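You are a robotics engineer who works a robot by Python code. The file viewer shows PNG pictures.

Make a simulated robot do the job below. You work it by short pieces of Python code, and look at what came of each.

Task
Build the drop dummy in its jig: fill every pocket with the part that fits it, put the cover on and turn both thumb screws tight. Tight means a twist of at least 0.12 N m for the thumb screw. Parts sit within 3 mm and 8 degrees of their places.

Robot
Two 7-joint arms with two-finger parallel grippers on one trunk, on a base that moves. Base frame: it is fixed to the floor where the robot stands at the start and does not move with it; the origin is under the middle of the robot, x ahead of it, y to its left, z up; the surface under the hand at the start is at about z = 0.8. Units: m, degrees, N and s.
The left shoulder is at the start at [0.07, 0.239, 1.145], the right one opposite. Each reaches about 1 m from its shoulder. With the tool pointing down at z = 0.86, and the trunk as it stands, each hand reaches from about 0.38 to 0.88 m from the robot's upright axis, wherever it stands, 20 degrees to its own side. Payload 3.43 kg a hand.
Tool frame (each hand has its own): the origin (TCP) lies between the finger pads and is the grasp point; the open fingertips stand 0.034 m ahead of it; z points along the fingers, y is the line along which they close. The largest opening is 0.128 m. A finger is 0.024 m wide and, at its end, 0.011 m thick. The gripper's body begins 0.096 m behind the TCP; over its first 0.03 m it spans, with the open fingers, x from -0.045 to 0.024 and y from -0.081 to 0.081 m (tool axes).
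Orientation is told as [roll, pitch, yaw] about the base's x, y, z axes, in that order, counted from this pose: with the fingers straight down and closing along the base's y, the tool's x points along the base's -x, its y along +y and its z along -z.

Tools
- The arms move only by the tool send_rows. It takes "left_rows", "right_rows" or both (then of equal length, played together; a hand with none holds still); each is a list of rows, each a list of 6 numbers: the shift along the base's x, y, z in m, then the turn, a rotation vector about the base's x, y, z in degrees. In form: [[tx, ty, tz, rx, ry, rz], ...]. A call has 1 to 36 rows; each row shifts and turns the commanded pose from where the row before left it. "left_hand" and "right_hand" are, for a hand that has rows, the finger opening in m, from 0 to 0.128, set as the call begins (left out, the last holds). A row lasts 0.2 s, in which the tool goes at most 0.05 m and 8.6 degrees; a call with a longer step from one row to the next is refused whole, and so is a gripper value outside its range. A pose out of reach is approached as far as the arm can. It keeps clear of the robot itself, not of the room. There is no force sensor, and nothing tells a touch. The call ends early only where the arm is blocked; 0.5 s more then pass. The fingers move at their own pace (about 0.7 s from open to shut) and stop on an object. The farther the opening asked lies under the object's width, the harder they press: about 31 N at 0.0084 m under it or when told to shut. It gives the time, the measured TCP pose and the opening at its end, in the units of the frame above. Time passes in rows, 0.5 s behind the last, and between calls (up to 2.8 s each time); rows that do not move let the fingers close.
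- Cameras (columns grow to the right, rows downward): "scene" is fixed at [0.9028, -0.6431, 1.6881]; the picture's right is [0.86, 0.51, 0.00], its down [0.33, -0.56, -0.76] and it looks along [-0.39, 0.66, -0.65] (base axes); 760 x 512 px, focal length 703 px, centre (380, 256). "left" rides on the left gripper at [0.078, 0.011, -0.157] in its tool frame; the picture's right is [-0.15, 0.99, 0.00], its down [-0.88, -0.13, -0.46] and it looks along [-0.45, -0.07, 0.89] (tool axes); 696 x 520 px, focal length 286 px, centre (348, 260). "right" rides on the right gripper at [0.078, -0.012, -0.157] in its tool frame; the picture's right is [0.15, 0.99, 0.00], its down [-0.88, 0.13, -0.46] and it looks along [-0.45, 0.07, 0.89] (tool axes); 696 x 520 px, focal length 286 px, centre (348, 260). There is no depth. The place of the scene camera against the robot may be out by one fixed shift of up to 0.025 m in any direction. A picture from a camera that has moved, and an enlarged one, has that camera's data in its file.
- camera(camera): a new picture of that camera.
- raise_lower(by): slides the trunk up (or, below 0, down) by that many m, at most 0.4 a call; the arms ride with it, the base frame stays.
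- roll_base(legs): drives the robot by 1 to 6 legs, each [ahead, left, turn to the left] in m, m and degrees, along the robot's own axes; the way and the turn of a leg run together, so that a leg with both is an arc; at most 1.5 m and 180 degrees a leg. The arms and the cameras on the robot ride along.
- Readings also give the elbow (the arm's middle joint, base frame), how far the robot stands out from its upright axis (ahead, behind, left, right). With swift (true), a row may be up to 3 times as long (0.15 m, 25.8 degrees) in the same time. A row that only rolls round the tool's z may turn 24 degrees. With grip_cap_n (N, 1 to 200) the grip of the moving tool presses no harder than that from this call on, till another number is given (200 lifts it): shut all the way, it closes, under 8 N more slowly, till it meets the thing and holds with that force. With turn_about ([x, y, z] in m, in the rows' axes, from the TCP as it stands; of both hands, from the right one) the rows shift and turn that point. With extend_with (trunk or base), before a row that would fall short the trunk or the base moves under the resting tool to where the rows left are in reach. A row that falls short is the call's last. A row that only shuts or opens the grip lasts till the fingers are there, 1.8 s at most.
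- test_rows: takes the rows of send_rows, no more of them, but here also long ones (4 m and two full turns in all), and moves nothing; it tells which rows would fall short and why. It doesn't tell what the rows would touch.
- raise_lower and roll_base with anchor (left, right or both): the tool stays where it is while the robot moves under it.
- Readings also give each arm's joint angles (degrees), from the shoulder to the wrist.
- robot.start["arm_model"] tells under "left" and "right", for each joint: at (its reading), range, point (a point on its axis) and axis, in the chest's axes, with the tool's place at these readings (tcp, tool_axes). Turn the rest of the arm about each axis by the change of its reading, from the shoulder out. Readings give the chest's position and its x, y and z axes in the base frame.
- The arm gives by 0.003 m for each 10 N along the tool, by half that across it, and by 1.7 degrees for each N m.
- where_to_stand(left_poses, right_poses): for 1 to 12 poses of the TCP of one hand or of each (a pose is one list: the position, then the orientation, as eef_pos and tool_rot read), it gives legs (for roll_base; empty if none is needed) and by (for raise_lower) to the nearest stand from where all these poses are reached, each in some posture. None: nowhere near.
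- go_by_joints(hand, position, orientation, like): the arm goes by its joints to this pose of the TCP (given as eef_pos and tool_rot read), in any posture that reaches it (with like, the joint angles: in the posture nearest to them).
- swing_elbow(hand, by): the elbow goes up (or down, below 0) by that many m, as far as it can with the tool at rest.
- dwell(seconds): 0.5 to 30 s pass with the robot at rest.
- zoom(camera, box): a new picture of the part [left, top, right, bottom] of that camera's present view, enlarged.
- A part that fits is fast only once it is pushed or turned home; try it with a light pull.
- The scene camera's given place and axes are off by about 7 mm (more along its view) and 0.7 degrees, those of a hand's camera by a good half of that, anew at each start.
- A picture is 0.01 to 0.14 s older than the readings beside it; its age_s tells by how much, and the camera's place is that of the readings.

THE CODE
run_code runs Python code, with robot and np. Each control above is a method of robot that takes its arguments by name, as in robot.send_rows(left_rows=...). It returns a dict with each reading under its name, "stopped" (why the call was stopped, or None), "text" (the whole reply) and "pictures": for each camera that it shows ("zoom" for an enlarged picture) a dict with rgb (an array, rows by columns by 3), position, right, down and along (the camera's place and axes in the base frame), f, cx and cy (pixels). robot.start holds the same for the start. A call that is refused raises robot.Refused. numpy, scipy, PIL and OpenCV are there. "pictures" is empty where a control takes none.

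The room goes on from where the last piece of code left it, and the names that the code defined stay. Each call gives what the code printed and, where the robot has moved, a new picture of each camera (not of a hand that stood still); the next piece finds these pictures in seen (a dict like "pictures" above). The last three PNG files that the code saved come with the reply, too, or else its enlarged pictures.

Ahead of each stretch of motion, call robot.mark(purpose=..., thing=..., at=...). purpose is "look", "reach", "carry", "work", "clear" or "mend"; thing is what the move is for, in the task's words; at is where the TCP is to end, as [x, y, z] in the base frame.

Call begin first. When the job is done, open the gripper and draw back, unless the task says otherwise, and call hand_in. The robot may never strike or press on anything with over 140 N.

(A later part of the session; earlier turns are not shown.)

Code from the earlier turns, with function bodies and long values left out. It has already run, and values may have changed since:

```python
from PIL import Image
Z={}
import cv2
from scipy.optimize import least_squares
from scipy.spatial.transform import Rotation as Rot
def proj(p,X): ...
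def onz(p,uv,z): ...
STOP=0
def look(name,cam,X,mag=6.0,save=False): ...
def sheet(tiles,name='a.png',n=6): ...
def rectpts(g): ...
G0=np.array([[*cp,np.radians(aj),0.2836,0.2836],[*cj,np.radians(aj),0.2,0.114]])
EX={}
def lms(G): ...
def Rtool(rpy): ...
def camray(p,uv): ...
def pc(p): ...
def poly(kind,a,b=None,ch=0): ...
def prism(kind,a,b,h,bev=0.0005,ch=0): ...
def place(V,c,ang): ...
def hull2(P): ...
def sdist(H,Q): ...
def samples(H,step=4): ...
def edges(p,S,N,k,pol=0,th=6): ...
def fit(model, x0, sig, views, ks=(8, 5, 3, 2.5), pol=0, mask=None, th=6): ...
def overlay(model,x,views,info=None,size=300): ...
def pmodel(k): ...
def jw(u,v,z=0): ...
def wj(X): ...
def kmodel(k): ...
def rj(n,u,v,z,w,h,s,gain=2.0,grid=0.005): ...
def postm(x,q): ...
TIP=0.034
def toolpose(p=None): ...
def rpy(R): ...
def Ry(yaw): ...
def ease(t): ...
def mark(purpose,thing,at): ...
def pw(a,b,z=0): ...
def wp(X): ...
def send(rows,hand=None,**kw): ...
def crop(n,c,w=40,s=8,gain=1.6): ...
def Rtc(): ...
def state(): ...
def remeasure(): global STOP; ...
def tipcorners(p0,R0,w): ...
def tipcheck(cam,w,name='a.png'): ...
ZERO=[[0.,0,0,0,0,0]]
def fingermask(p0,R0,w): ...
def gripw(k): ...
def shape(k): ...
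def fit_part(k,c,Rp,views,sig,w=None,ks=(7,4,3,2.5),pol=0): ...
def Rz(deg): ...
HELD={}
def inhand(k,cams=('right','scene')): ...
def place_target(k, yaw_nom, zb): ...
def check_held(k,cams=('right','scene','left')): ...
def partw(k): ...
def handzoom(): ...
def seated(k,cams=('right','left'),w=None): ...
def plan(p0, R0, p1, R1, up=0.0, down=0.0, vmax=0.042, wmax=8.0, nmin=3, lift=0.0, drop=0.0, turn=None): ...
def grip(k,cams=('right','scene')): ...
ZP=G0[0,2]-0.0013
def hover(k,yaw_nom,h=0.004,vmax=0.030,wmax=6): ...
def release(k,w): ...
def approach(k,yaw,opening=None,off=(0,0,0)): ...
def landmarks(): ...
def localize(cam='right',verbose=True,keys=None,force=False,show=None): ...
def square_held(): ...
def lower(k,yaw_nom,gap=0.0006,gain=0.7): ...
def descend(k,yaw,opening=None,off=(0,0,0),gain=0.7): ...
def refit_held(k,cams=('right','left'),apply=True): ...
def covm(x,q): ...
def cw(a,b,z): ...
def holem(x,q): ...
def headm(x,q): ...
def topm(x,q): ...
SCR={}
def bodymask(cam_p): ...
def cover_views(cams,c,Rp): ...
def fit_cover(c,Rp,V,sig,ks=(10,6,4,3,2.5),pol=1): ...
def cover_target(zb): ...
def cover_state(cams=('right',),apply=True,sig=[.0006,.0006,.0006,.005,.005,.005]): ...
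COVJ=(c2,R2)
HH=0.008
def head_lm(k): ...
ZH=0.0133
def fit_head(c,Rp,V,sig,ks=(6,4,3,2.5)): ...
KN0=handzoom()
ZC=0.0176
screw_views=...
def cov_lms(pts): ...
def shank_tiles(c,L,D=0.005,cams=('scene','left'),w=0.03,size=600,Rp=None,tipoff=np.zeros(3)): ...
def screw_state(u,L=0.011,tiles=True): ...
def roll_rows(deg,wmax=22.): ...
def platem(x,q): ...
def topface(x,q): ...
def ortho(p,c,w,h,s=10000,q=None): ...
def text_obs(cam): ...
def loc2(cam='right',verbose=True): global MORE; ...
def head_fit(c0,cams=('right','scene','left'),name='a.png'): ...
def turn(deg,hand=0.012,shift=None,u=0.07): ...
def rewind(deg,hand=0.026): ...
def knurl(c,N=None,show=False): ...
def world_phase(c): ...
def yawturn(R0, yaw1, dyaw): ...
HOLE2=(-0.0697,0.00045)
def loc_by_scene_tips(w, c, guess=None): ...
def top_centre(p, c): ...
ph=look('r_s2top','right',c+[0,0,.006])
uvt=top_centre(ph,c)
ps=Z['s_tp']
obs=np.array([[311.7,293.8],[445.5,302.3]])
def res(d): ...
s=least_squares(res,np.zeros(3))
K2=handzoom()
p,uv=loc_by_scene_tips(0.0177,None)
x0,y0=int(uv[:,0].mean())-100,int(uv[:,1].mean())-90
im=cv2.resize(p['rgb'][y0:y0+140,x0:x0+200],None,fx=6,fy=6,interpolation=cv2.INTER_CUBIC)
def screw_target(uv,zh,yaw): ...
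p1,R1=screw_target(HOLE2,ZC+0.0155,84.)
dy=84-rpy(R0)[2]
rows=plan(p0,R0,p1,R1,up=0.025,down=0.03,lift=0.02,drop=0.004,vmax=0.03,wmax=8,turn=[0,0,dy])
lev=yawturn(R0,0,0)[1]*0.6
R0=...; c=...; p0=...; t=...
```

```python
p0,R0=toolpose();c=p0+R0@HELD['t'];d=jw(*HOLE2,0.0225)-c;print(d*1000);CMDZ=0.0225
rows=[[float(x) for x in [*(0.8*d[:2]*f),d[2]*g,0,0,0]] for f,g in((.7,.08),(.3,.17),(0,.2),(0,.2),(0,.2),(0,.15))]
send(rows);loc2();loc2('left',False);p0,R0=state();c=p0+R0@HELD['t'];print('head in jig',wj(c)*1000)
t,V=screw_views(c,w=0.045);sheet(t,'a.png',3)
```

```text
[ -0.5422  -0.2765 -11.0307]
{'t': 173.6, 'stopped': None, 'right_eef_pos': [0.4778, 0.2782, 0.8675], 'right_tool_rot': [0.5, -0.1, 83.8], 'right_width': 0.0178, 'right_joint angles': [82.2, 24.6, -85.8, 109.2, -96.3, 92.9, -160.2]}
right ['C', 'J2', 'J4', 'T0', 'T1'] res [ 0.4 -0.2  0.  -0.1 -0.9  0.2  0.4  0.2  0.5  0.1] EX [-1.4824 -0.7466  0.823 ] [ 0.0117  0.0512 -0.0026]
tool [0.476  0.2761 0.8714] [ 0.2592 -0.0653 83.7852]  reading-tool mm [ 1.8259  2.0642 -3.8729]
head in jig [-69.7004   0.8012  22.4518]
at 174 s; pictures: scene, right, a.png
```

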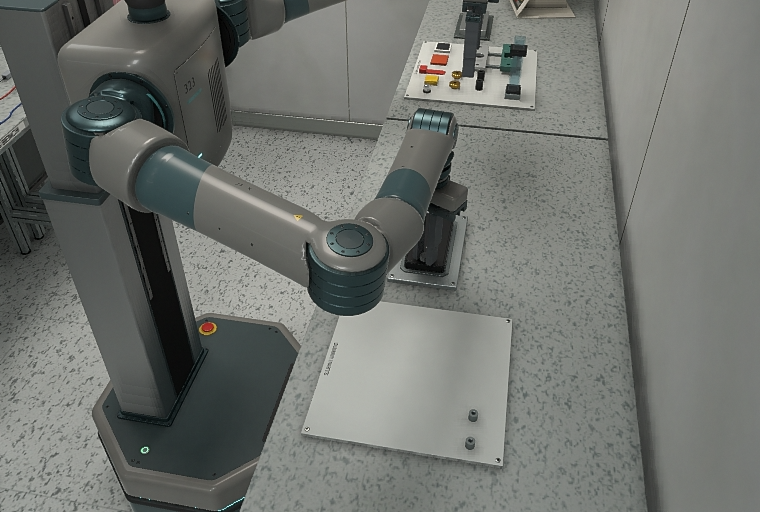

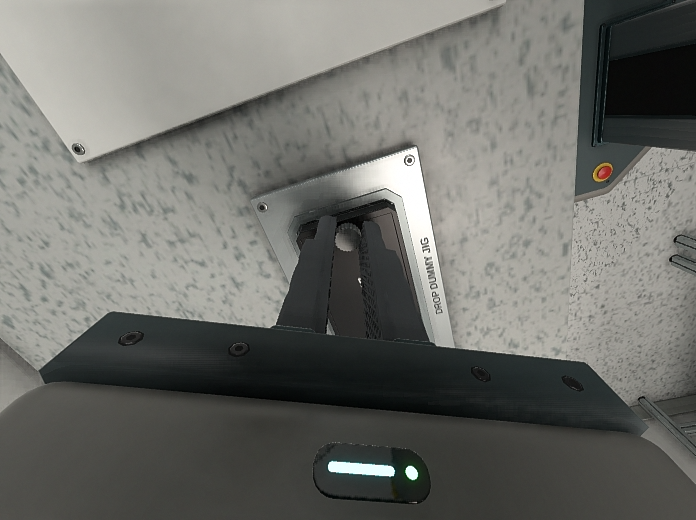

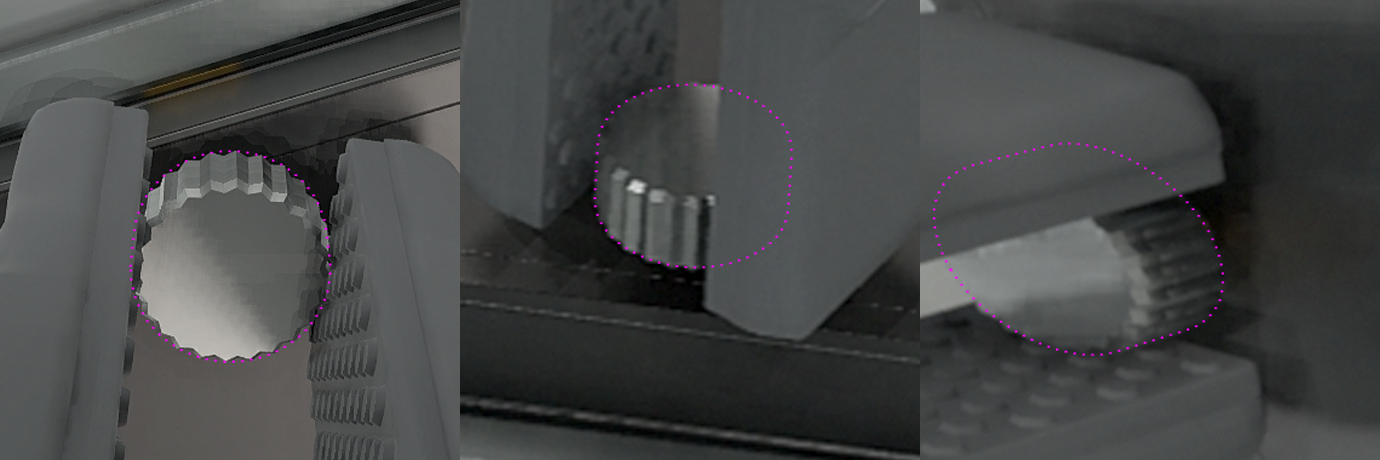

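```python
mark('work','second thumb screw',screw_target(HOLE2,ZC,84.)[0])
d=jw(-0.0697,0.0006,0)-(p0+R0[:,2]*TIP);print(d[:2]*1000)
rows=[[0,0,-0.0015,0,0,0],[0,0,-0.0015,0,0,0],[float(0.7*d[0]),float(0.7*d[1]),-0.0008,0,0,0]]+ZERO+roll_rows(-322,23.5)
t=robot.test_rows(right_rows=rows)['text'];print(t)
if 'every row' in t:
    send(rows);loc2();loc2('left',False);p0,R0=state();c=p0+R0@HELD['t'];print('by grip',wj(c)*1000,'tips',wj(p0+R0[:,2]*TIP)*1000)
    c2=head_fit(c);knurl(c2,24)
```

```text
[0.296  0.6092]
every row is in reach
{'t': 178.1, 'stopped': None, 'right_eef_pos': [0.4789, 0.2781, 0.8668], 'right_tool_rot': [0.1, 0.2, 122.0], 'right_width': 0.0177, 'right_joint angles': [71.1, 22.4, -72.3, 109.0, -103.8, 105.1, 159.3]}
right ['A', 'J2', 'J4'] res [ 0.4 -0.3 -0.6 -0.3  0.2  0.6] EX [-1.1325 -0.5018  1.101 ] [-0.0133  0.0062  0.0627]
tool [0.4767 0.2763 0.8693] [ -0.0365   0.22   122.1553]  reading-tool mm [ 2.2362  1.8463 -2.508 ]
by grip [-69.9724   0.2909  20.3843] tips [-70.5172   0.2179  21.0864]
head fit [-69.917    0.3454  20.0851] gap 2.49 0.6903111932090537
knurl phase in tool (deg, strength) [(np.float64(5.03), np.float64(30.8)), (np.float64(4.15), np.float64(31.8))] tool yaw 122.16
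at 178 s; pictures: scene, right, a.png
```

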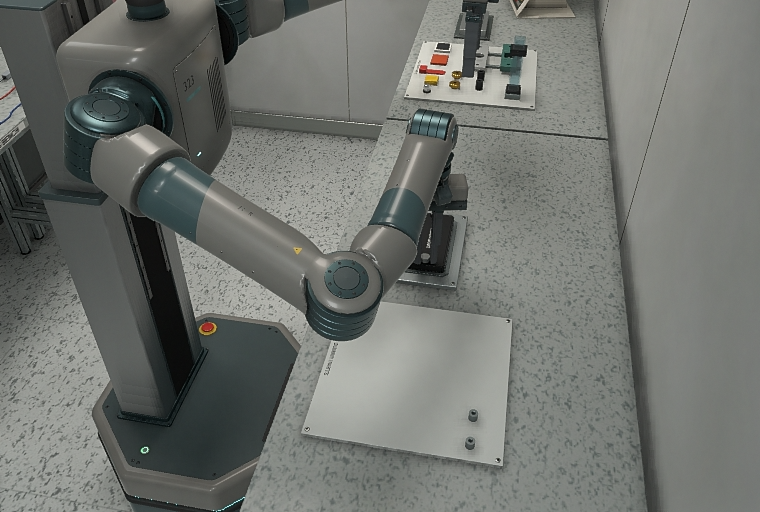

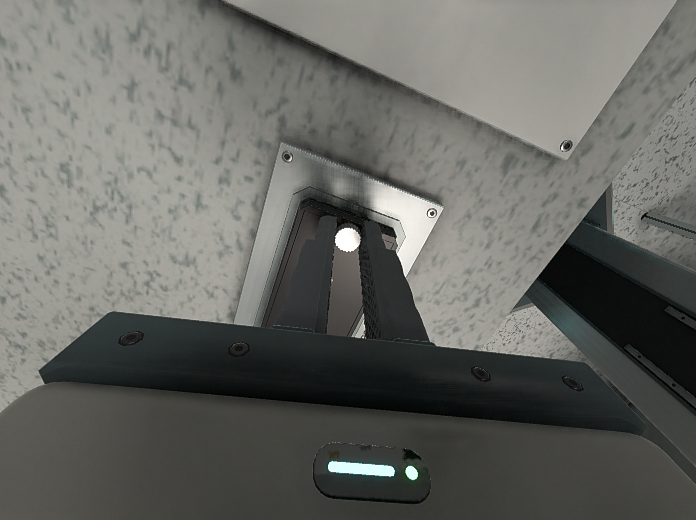

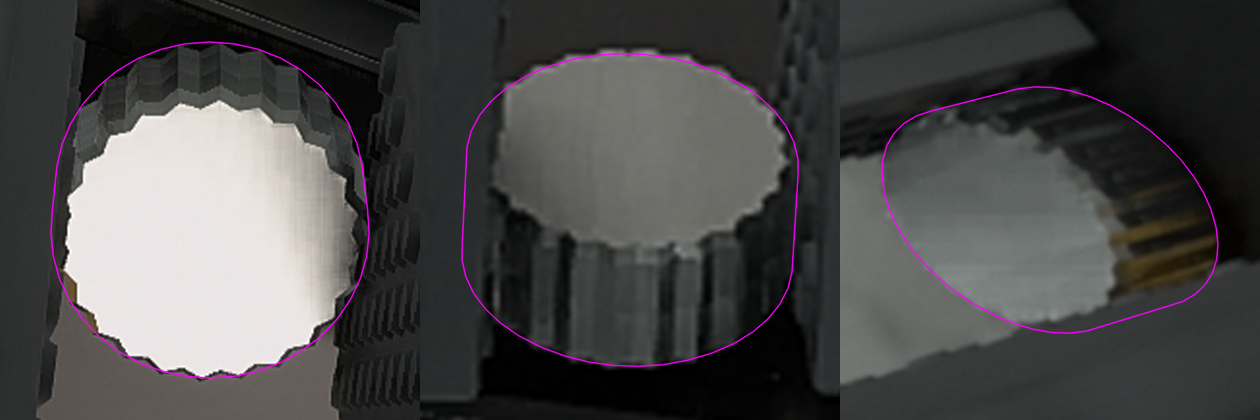

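```python
rewind(322);c2=head_fit(c2);knurl(c2,24)
p0,R0=toolpose();sh=(c2-(p0+R0[:,2]*TIP))*0.5;sh[2]=0;print('shift',sh*1000)
turn(322,shift=sh if np.linalg.norm(sh)>0.0003 else None);c2=head_fit(c2-[0,0,.0006]);knurl(c2,24)
```

```text
{'t': 182.1, 'stopped': None, 'right_eef_pos': [0.4774, 0.2775, 0.8635], 'right_tool_rot': [0.2, 0.2, 83.9], 'right_width': 0.0256, 'right_joint angles': [86.0, 24.4, -91.1, 109.0, -94.3, 88.6, -159.8]}
right ['C', 'J2', 'J4', 'T0', 'T1'] res [ 0.2 -0.7  0.   0.3 -0.4  0.2  0.2  0.1 -0.1  0.2] EX [-1.6569 -0.7482 -0.1025] [ 0.0044  0.0381 -0.31  ]
tool [0.4758 0.2767 0.8675] [ 0.1433  0.2241 83.6474]  reading-tool mm [ 1.6041  0.7529 -4.0341]
tips in jig [-69.726    1.059   19.3126]
head fit [-69.7876   0.3836  20.25  ] gap 2.65 0.6268522017692335
knurl phase in tool (deg, strength) [(np.float64(-2.04), np.float64(56.7)), (np.float64(3.24), np.float64(29.1))] tool yaw 83.65
shift [0.329  0.0822 0.    ]
{'t': 186.8, 'stopped': None, 'right_eef_pos': [0.4772, 0.2777, 0.8634], 'right_tool_rot': [0.2, 0.1, 121.9], 'right_width': 0.0178, 'right_joint angles': [74.0, 23.2, -76.1, 108.9, -101.8, 101.7, 160.1]}
right ['A', 'J2', 'J4'] res [ 0.2 -0.1 -0.3 -0.   0.1  0.1] EX [-1.9733 -0.7755  0.6612] [-0.0083  0.0079  0.0099]
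tool [0.4771 0.2764 0.8673] [  0.1172   0.2905 121.9264]  reading-tool mm [ 0.0897  1.2955 -3.9036]
tips in jig [-70.5831  -0.1731  19.0823]
head fit [-70.4083  -0.2609  19.784 ] gap 2.18 0.5852966406530871
knurl phase in tool (deg, strength) [(np.float64(-1.09), np.float64(28.4)), (np.float64(-3.34), np.float64(26.6))] tool yaw 121.93
at 187 s; pictures: scene, a.png
```

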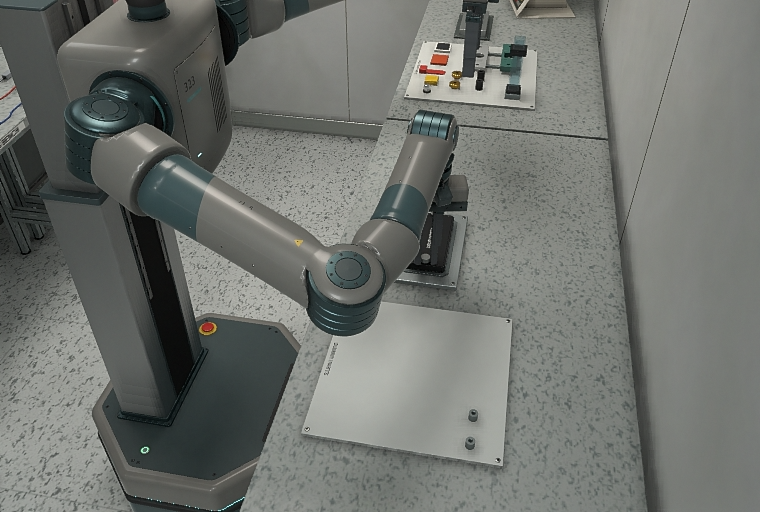

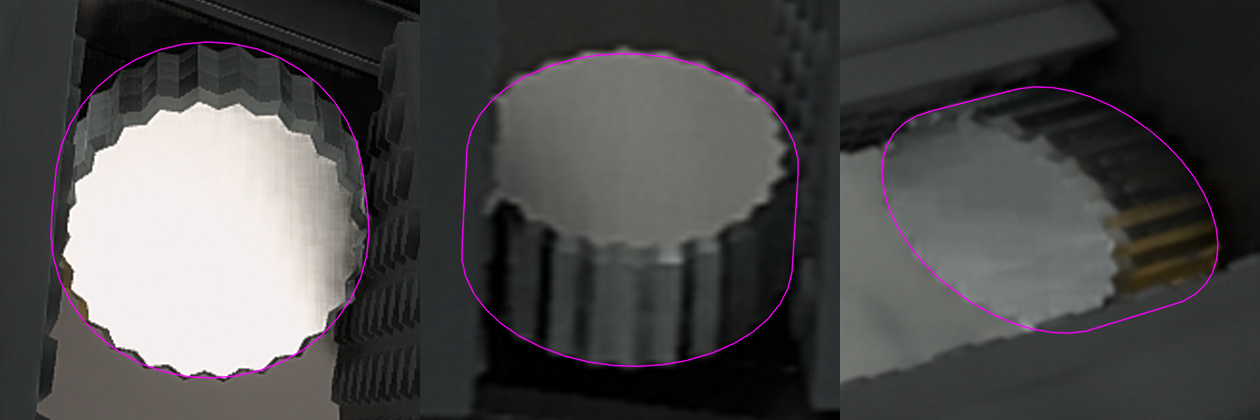

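```python
for i in range(2):
    rewind(322);c2=head_fit(c2);knurl(c2,24)
    p0,R0=toolpose();off=wj(p0+R0[:,2]*TIP)-wj(c2);print('tips - head',off*1000)
    if np.linalg.norm(off[:2])>0.002 or wj(p0+R0[:,2]*TIP)[2]<ZC+0.0008: print('check');break
    turn(322);c2=head_fit(c2-[0,0,.0006]);knurl(c2,24)
```

```text
{'t': 190.9, 'stopped': None, 'right_eef_pos': [0.4781, 0.2788, 0.8649], 'right_tool_rot': [0.3, 0.3, 83.9], 'right_width': 0.0255, 'right_joint angles': [84.8, 24.4, -90.8, 108.7, -95.4, 88.8, -160.1]}
right ['C', 'J4', 'T0', 'T1'] res [-0.3 -0.8  1.   0.9 -0.4  0.1 -1.  -0.3] EX [-2.3195 -2.4271 -0.4325] [-0.0165 -0.0246 -0.2154]
tool [0.4766 0.2767 0.8683] [ 0.1438  0.187  83.7434]  reading-tool mm [ 1.4804  2.1405 -3.3542]
tips in jig [-70.0605   0.3009  20.0327]
head fit [-70.4286  -0.1557  19.5492] gap 1.95 0.5530754488475629
knurl phase in tool (deg, strength) [(np.float64(6.19), np.float64(56.3)), (np.float64(-3.36), np.float64(30.4))] tool yaw 83.74
tips - head [0.3682 0.4566 0.4835]
{'t': 194.9, 'stopped': None, 'right_eef_pos': [0.478, 0.2784, 0.8648], 'right_tool_rot': [0.1, -0.1, 122.1], 'right_width': 0.0172, 'right_joint angles': [74.3, 23.6, -77.0, 109.1, -101.7, 100.6, 160.1]}
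right ['A', 'J2', 'J4'] res [ 0.5 -0.4 -0.9 -0.7  0.3  1.1] EX [ 0.0754 -1.2461 -0.0252] [-0.021   0.002   0.2591]
tool [0.4768 0.2764 0.868 ] [ -0.0066  -0.1813 122.2044]  reading-tool mm [ 1.2058  1.9712 -3.2297]
tips in jig [-70.1668   0.1076  19.808 ]
head fit [-70.4306  -0.0943  19.0695] gap 1.47 0.4449474258560293
knurl phase in tool (deg, strength) [(np.float64(-6.43), np.float64(21.8)), (np.float64(5.51), np.float64(26.3))] tool yaw 122.20
{'t': 199.5, 'stopped': None, 'right_eef_pos': [0.478, 0.2764, 0.8653], 'right_tool_rot': [0.3, 0.2, 83.6], 'right_width': 0.0253, 'right_joint angles': [85.1, 24.4, -91.9, 108.7, -95.4, 87.8, -159.9]}
right ['C', 'J2', 'J4', 'T0', 'T1'] res [-0.1 -0.1  0.1  0.2  0.   0.2  0.  -0.3 -0.1 -0.5] EX [-1.1263 -0.1211 -0.3352] [-0.0079 -0.0098 -0.007 ]
tool [0.4767 0.2759 0.8685] [ 0.1401  0.2723 83.7892]  reading-tool mm [ 1.2556  0.4656 -3.2363]
tips in jig [-70.833    0.4418  20.3149]
head fit [-70.3482   0.1758  18.7901] gap 1.19 0.5759047981278629
knurl phase in tool (deg, strength) [(np.float64(0.91), np.float64(52.8)), (np.float64(5.32), np.float64(27.8))] tool yaw 83.79
tips - head [-0.4848  0.266   1.5248]
{'t': 203.6, 'stopped': None, 'right_eef_pos': [0.4792, 0.2774, 0.8638], 'right_tool_rot': [0.1, 0.1, 122.0], 'right_width': 0.0176, 'right_joint angles': [72.0, 23.1, -74.7, 108.9, -103.5, 102.5, 159.3]}
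right ['A', 'J2', 'J4'] res [ 0.3 -0.4 -0.5 -0.4  0.2  0.9] EX [-1.7899 -0.2049  0.7607] [-0.01    0.0038  0.1888]
tool [0.477  0.2763 0.8671] [  0.0261  -0.0893 122.1978]  reading-tool mm [ 2.2107  1.0777 -3.2965]
tips in jig [-70.3892  -0.0348  18.8747]
head fit [-70.4679  -0.1188  18.0243] gap 0.42 0.7201796262180142
knurl phase in tool (deg, strength) [(np.float64(1.01), np.float64(32.9)), (np.float64(-0.49), np.float64(30.2))] tool yaw 122.20
at 204 s; pictures: scene, a.png
```

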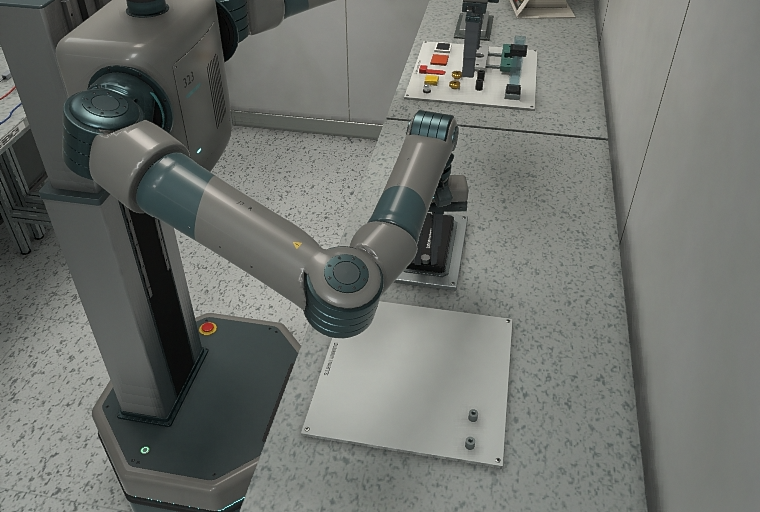

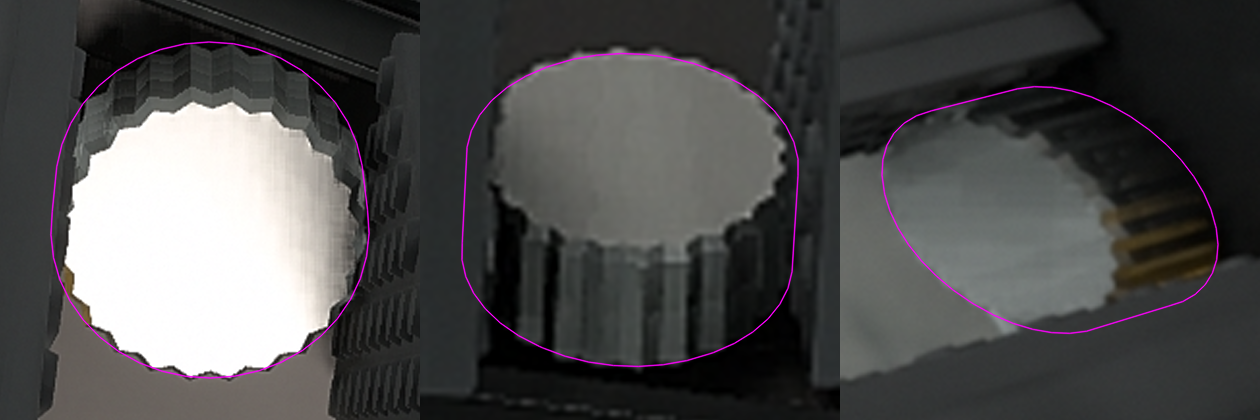

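```python
rows=[[0,0,-0.0006,0,0,0]]+ZERO+roll_rows(324,23.5)
t=robot.test_rows(right_rows=rows)['text'];print(t)
if 'every row' in t:
    send(rows,hand=0.026);loc2();loc2('left',False);p0,R0=state();c2=head_fit(c2);knurl(c2,24);print('tips',wj(p0+R0[:,2]*TIP)*1000);K_a=handzoom()
    if wj(p0+R0[:,2]*TIP)[2]>ZC+0.0008:
        turn(320,hand=0.0);c2=head_fit(c2-[0,0,.0004]);knurl(c2,24);K_b=handzoom()
        Image.fromarray((255*(np.hstack([K_a,K_b])/255.)**0.6).astype(np.uint8)).save('b.png')
```

```text
every row is in reach
{'t': 208.0, 'stopped': None, 'right_eef_pos': [0.4793, 0.2773, 0.8641], 'right_tool_rot': [0.3, 0.2, 85.9], 'right_width': 0.0255, 'right_joint angles': [86.8, 24.4, -93.2, 108.8, -94.1, 86.7, -161.9]}
right ['C', 'J4', 'T0', 'T1'] res [-0.2 -0.5  0.8  0.6 -0.4  0.1 -0.8 -0.2] EX [-0.7915 -1.6519 -0.4015] [-0.013  -0.022  -0.1013]
tool [0.4771 0.2762 0.8674] [ 0.2823  0.1594 85.7282]  reading-tool mm [ 2.1973  1.1184 -3.2504]
head fit [-70.4425  -0.0371  18.1044] gap 0.50 0.47058460419894477
knurl phase in tool (deg, strength) [(np.float64(6.59), np.float64(55.7)), (np.float64(-3.06), np.float64(30.2))] tool yaw 85.73
tips [-70.6275   0.0689  19.1291]
{'t': 212.1, 'stopped': None, 'right_eef_pos': [0.479, 0.2774, 0.8641], 'right_tool_rot': [0.2, 0.1, 126.2], 'right_width': 0.017, 'right_joint angles': [76.5, 23.8, -79.8, 108.8, -100.3, 98.3, 156.4]}
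right ['A', 'J2', 'J4'] res [ 0.2 -0.4 -0.2 -0.5 -0.   0.9] EX [-1.14   -0.9311  0.7238] [-0.0069 -0.0007  0.2139]
tool [0.4768 0.2764 0.8674] [  0.1606   0.0826 126.4049]  reading-tool mm [ 2.2208  0.9714 -3.2541]
tips in jig [-70.3426   0.1781  19.1324]
head fit [-70.174   -0.1694  17.6   ] gap 0.00 0.8468112908385883
knurl phase in tool (deg, strength) [(np.float64(-0.68), np.float64(14.3)), (np.float64(7.34), np.float64(25.1))] tool yaw 126.40
at 212 s; pictures: scene, right, a.png, b.png
```

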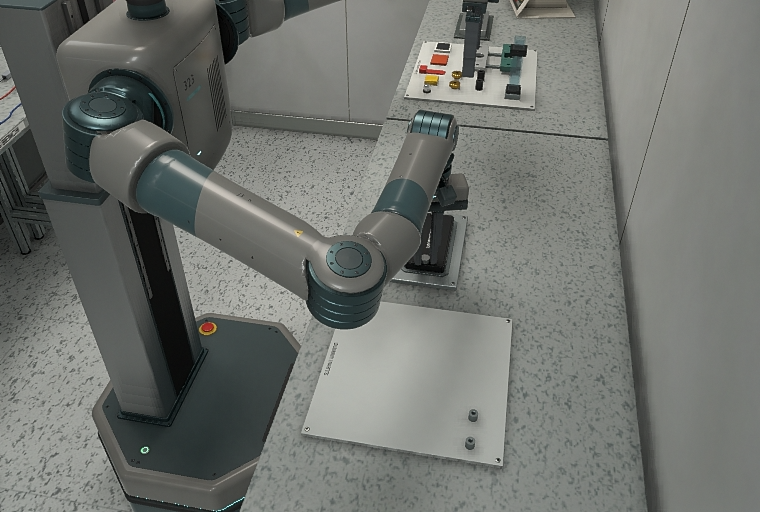

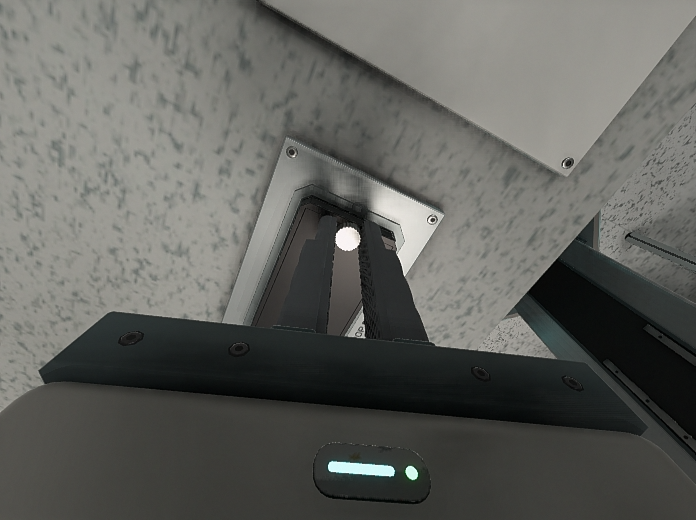

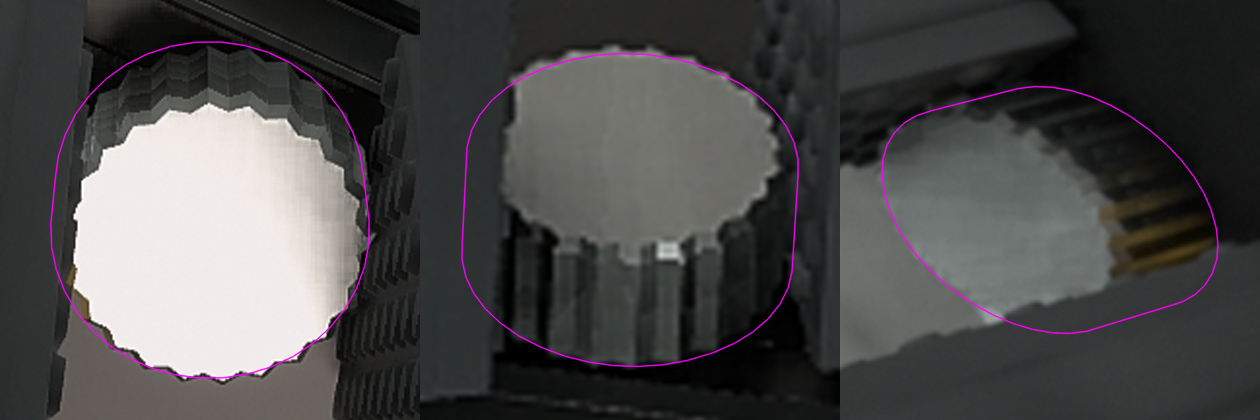

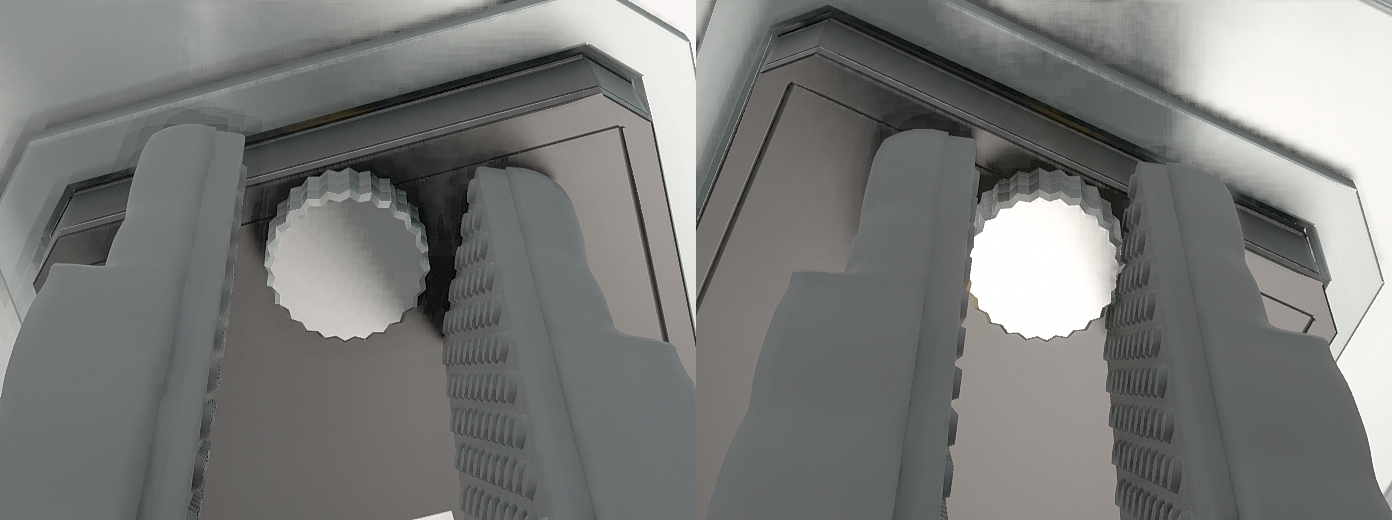

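```python
S_a=look('s_ka','scene',jw(-.07,0,.022))
rows=[[0,0,0,0,0,-2.5]]*3+ZERO
send(rows);loc2();loc2('left',False);p0,R0=state();c2=head_fit(c2);knurl(c2,24);K_c=handzoom()
S_b=look('s_kb','scene',jw(-.07,0,.022))
Image.fromarray((255*(np.hstack([K_b,K_c])/255.)**0.6).astype(np.uint8)).save('b.png')
Image.fromarray(np.hstack([cv2.resize(S['rgb'][206:306,330:430],None,fx=6,fy=6,interpolation=cv2.INTER_CUBIC) for S in(S_a,S_b)])).save('c.png')
```

```text
{'t': 213.1, 'stopped': None, 'right_eef_pos': [0.4789, 0.2772, 0.8641], 'right_tool_rot': [0.3, 0.1, 119.2], 'right_width': 0.0169, 'right_joint angles': [76.1, 23.7, -79.3, 108.8, -100.5, 98.8, 163.4]}
right ['A', 'J2', 'J4'] res [ 0.2 -0.5 -0.5 -0.3  0.2  0.8] EX [-0.0391  0.1035 -0.4129] [-0.0056 -0.0025  0.2049]
tool [0.4767 0.2762 0.8673] [  0.206    0.1518 119.3376]  reading-tool mm [ 2.2179  0.9992 -3.2335]
head fit [-70.1136   0.1424  17.6406] gap 0.04 0.6741231026189588
knurl phase in tool (deg, strength) [(np.float64(3.79), np.float64(30.2)), (np.float64(0.02), np.float64(25.6))] tool yaw 119.34
at 213 s; pictures: scene, right, a.png, b.png, c.png
```

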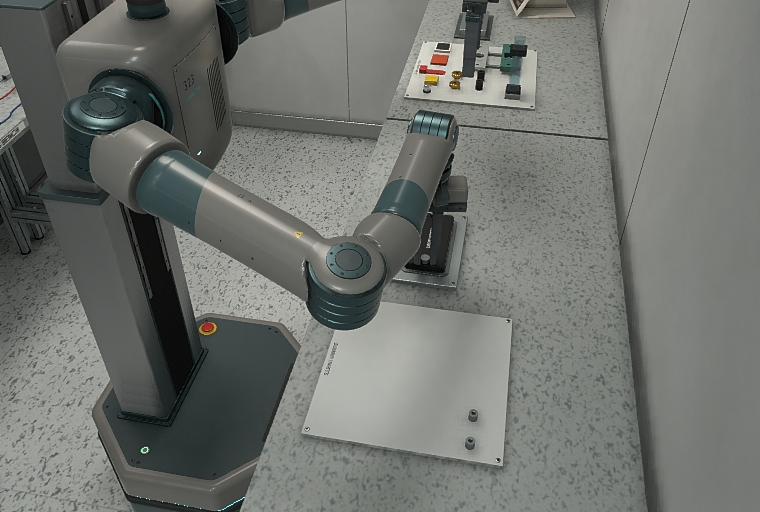

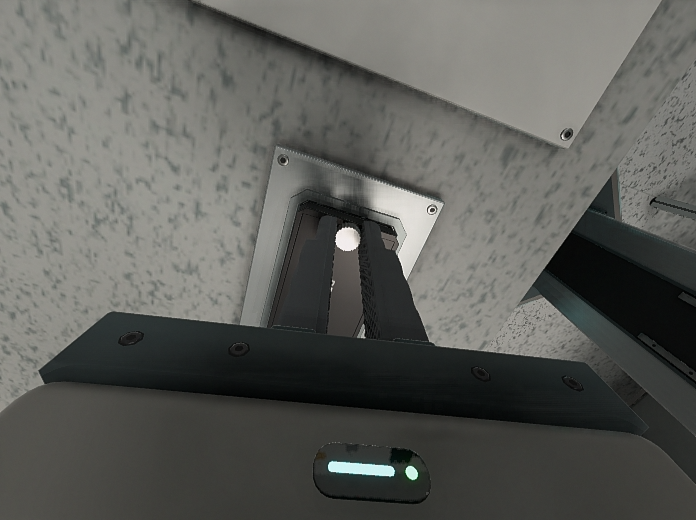

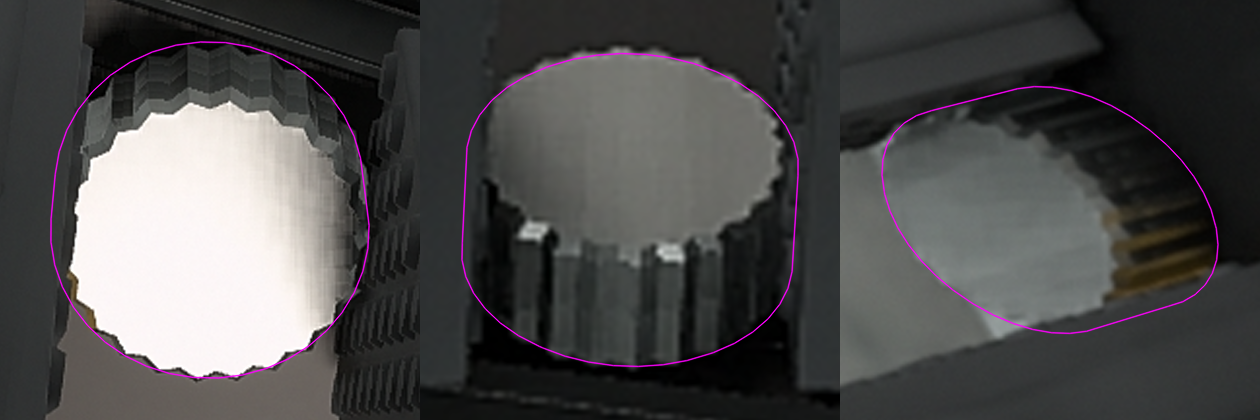

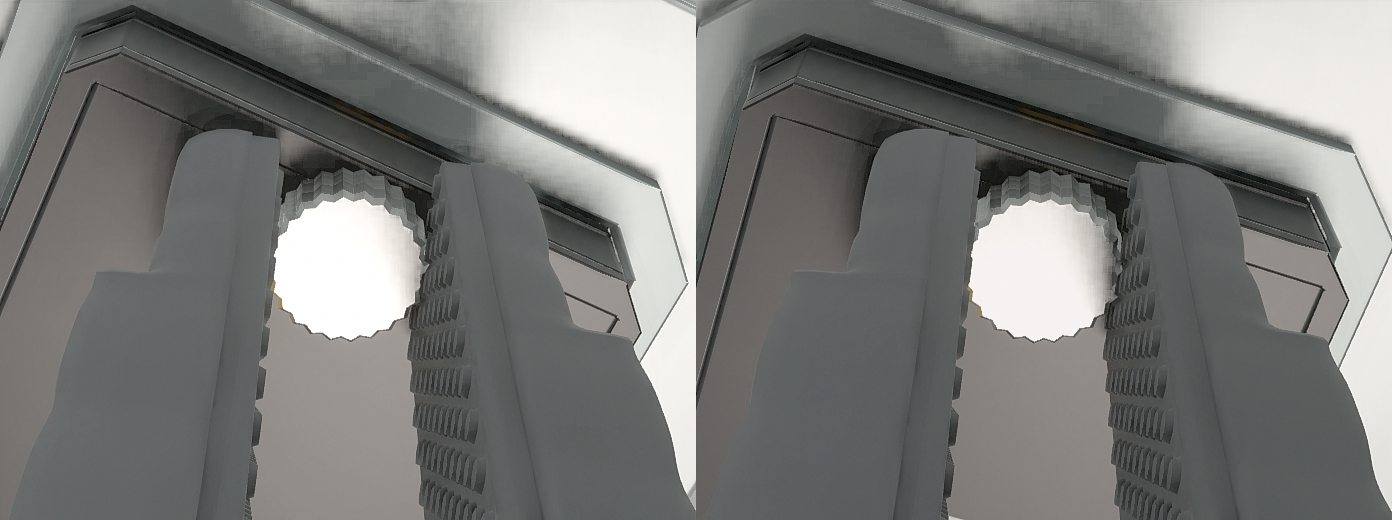

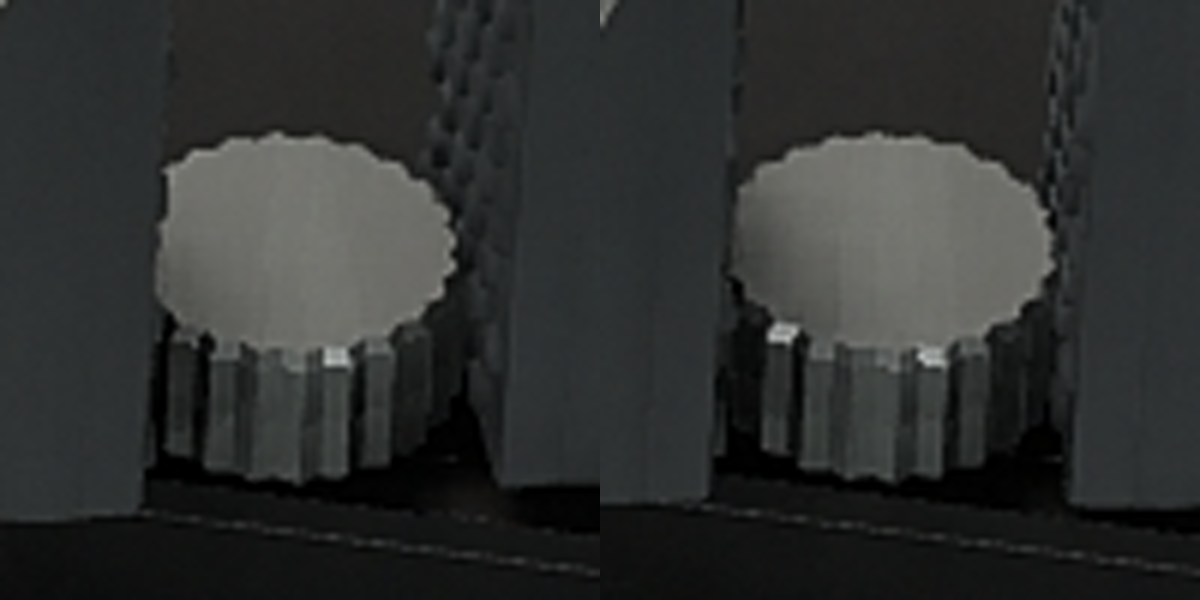

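```python
p0,R0=toolpose();p1=p0+[0,-0.02,0.17]
mark('clear','second thumb screw',p1)
rows=ZERO+plan(p0,R0,p1,R0,lift=0.03)
t=robot.test_rows(right_rows=rows)['text'];print(t)
if 'every row' in t:
    send(rows,hand=0.10);loc2();loc2('left');state()
    ps=look('s_end','scene',jw(0,0,.01));pl=look('l_end','left',jw(0,0,.01),mag=4.5);pr=look('r_end','right',jw(0,0,.015),mag=3.2)
    for n,p in(('a',ps),('b',pl),('c',pr)): Image.fromarray((255*(p['rgb']/255.)**0.7).astype(np.uint8)).save(n+'.png')
```

```text
every row is in reach
{'t': 215.8, 'stopped': None, 'right_eef_pos': [0.4764, 0.2581, 1.0335], 'right_tool_rot': [0.4, 0.2, 118.5], 'right_width': 0.0994, 'right_joint angles': [101.6, 26.5, -85.1, 108.7, -76.8, 96.2, 164.3]}
right ['A', 'C', 'J1', 'J2', 'J3', 'J4', 'T0', 'T1', 'T2'] res [-0.3  0.7 -0.4 -0.4 -0.  -0.2  0.3  0.2  0.  -0.4  0.3  0.1  0.1  0.2  0.1  0.1  0.1  0.1] EX [-2.0084 -0.2216  0.6933] [-0.0185 -0.0104 -0.065 ]
left ['C', 'J1', 'J2', 'J3', 'J4', 'T0', 'T1', 'T2'] res [-0.9 -0.2  0.9  0.3 -0.5  0.9  0.2 -1.4 -0.2 -0.2  0.2  0.2  0.3  0.2  0.3  0.2] EX [-0.6825  2.2773 -0.0966] [-0.0842 -0.0517 -0.0667]
tool [0.4763 0.2569 1.0361] [  0.3266   0.1983 118.4796]  reading-tool mm [ 0.096   1.1802 -2.6028]
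at 216 s; pictures: scene, right, a.png, b.png, c.png
```

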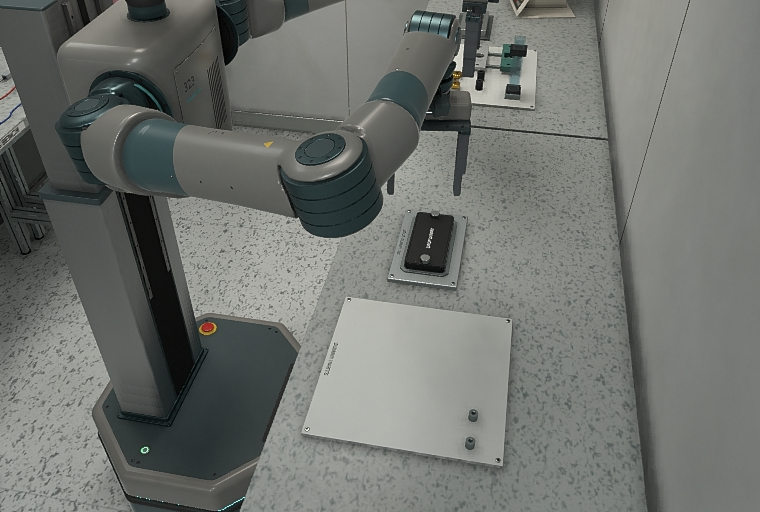

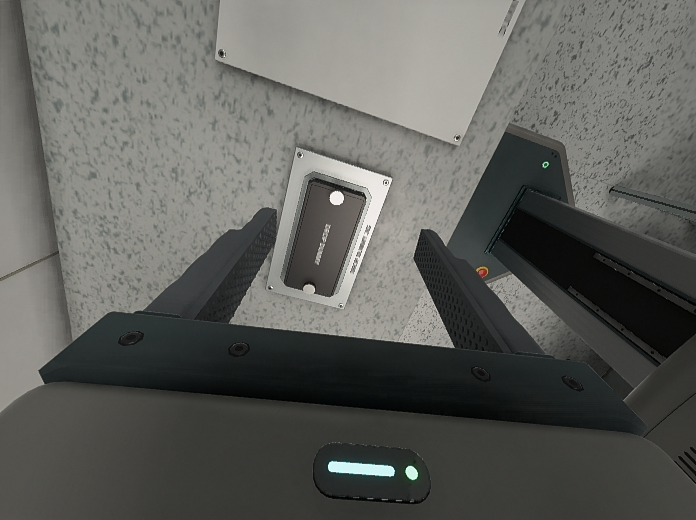

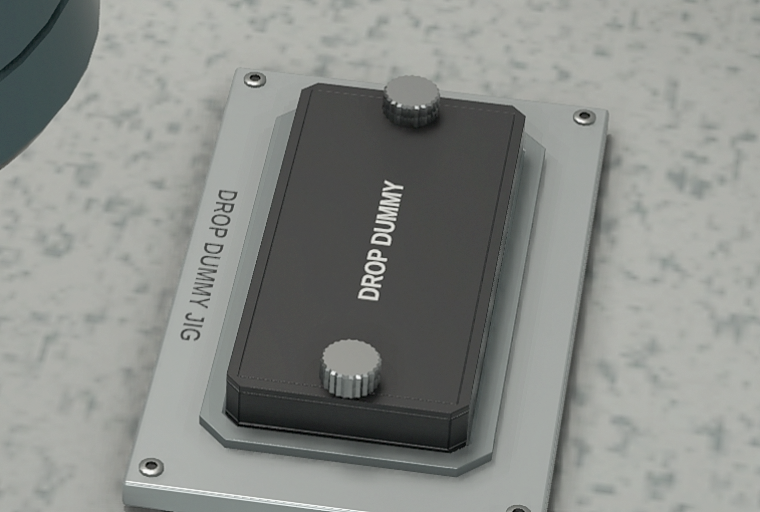

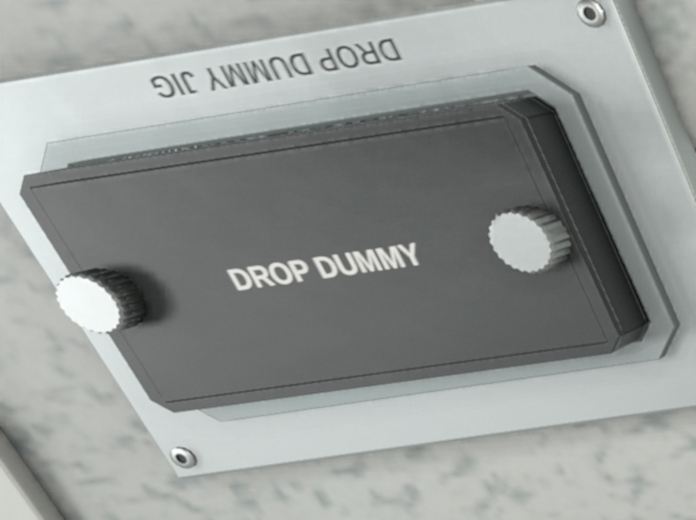

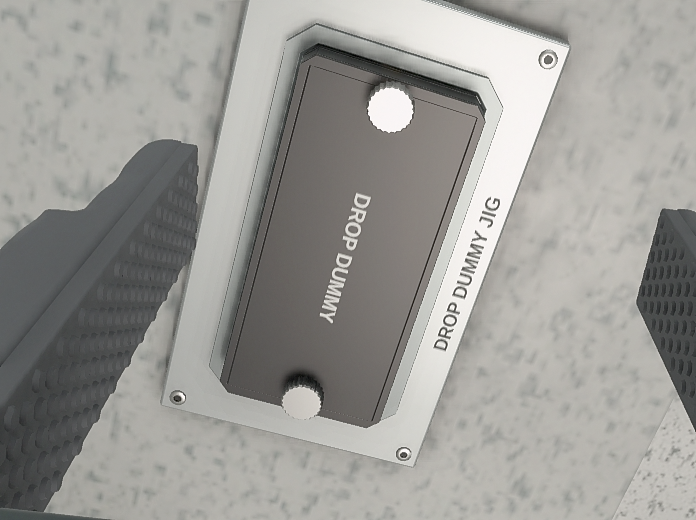

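```python
V=[ps,pl]+[look(f'r_e{i}','right',jw(a,0,.015)) for i,a in enumerate((-.045,.045))]
cc2,R2,x,info,t=fit_cover(*COVJ,V,[.001,.001,.0005,.003,.003,.01],ks=(6,4,3,2.5));print('cover',wj(cc2)*1000,Rot.from_matrix(Rz(-np.degrees(G0[1,3]))@R2).as_rotvec(degrees=True),info['med'])
tiles=[]
for u in(.07,-.07):
    Vh=[look(f'{cam[0]}_eh',cam,jw(u,0,.024)) for cam in('right','scene','left')]
    x,info=fit(topm,[*jw(u,0,.0256),.0172],[.001,.001,.001,.0005],Vh,ks=(5,4,3),pol=-1,th=8);print('head top',wj(x[:3])*1000,'dia',x[3]*1000,info['med']);tiles+=overlay(topm,x,Vh,size=300)
sheet(tiles,'a.png',3)
```

```text
cover [ 0.3006 -0.0873  2.3521] [-0.007  -0.0095 -0.3701] 0.06062955281635585
head top [69.8909 -0.379  26.1419] dia 17.266413013757273 0.4173540426116962
head top [-69.9962   0.3918  26.0609] dia 17.276576066977732 0.43010552612640573
at 216 s; pictures: a.png
```

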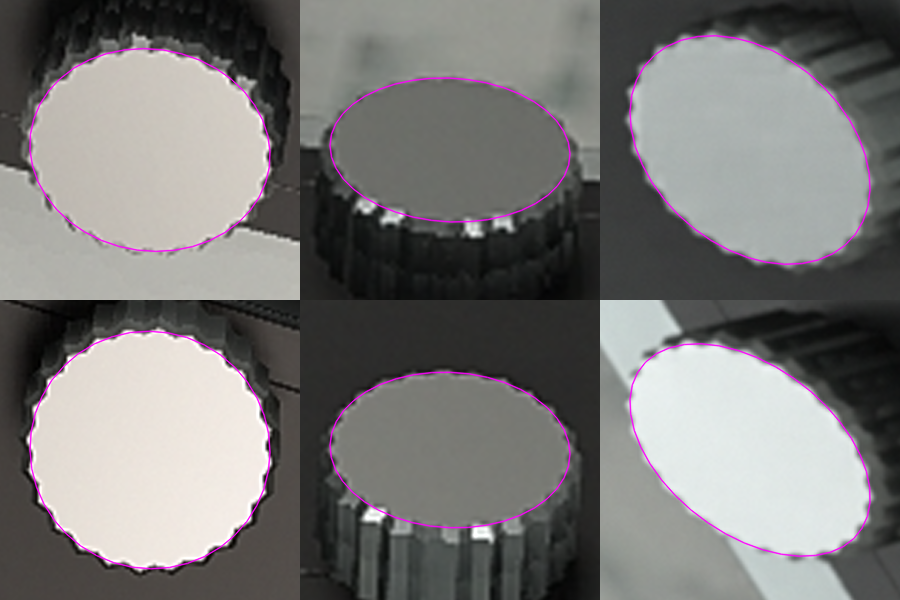

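Request:
hand_in()

```text
Handed in.
```

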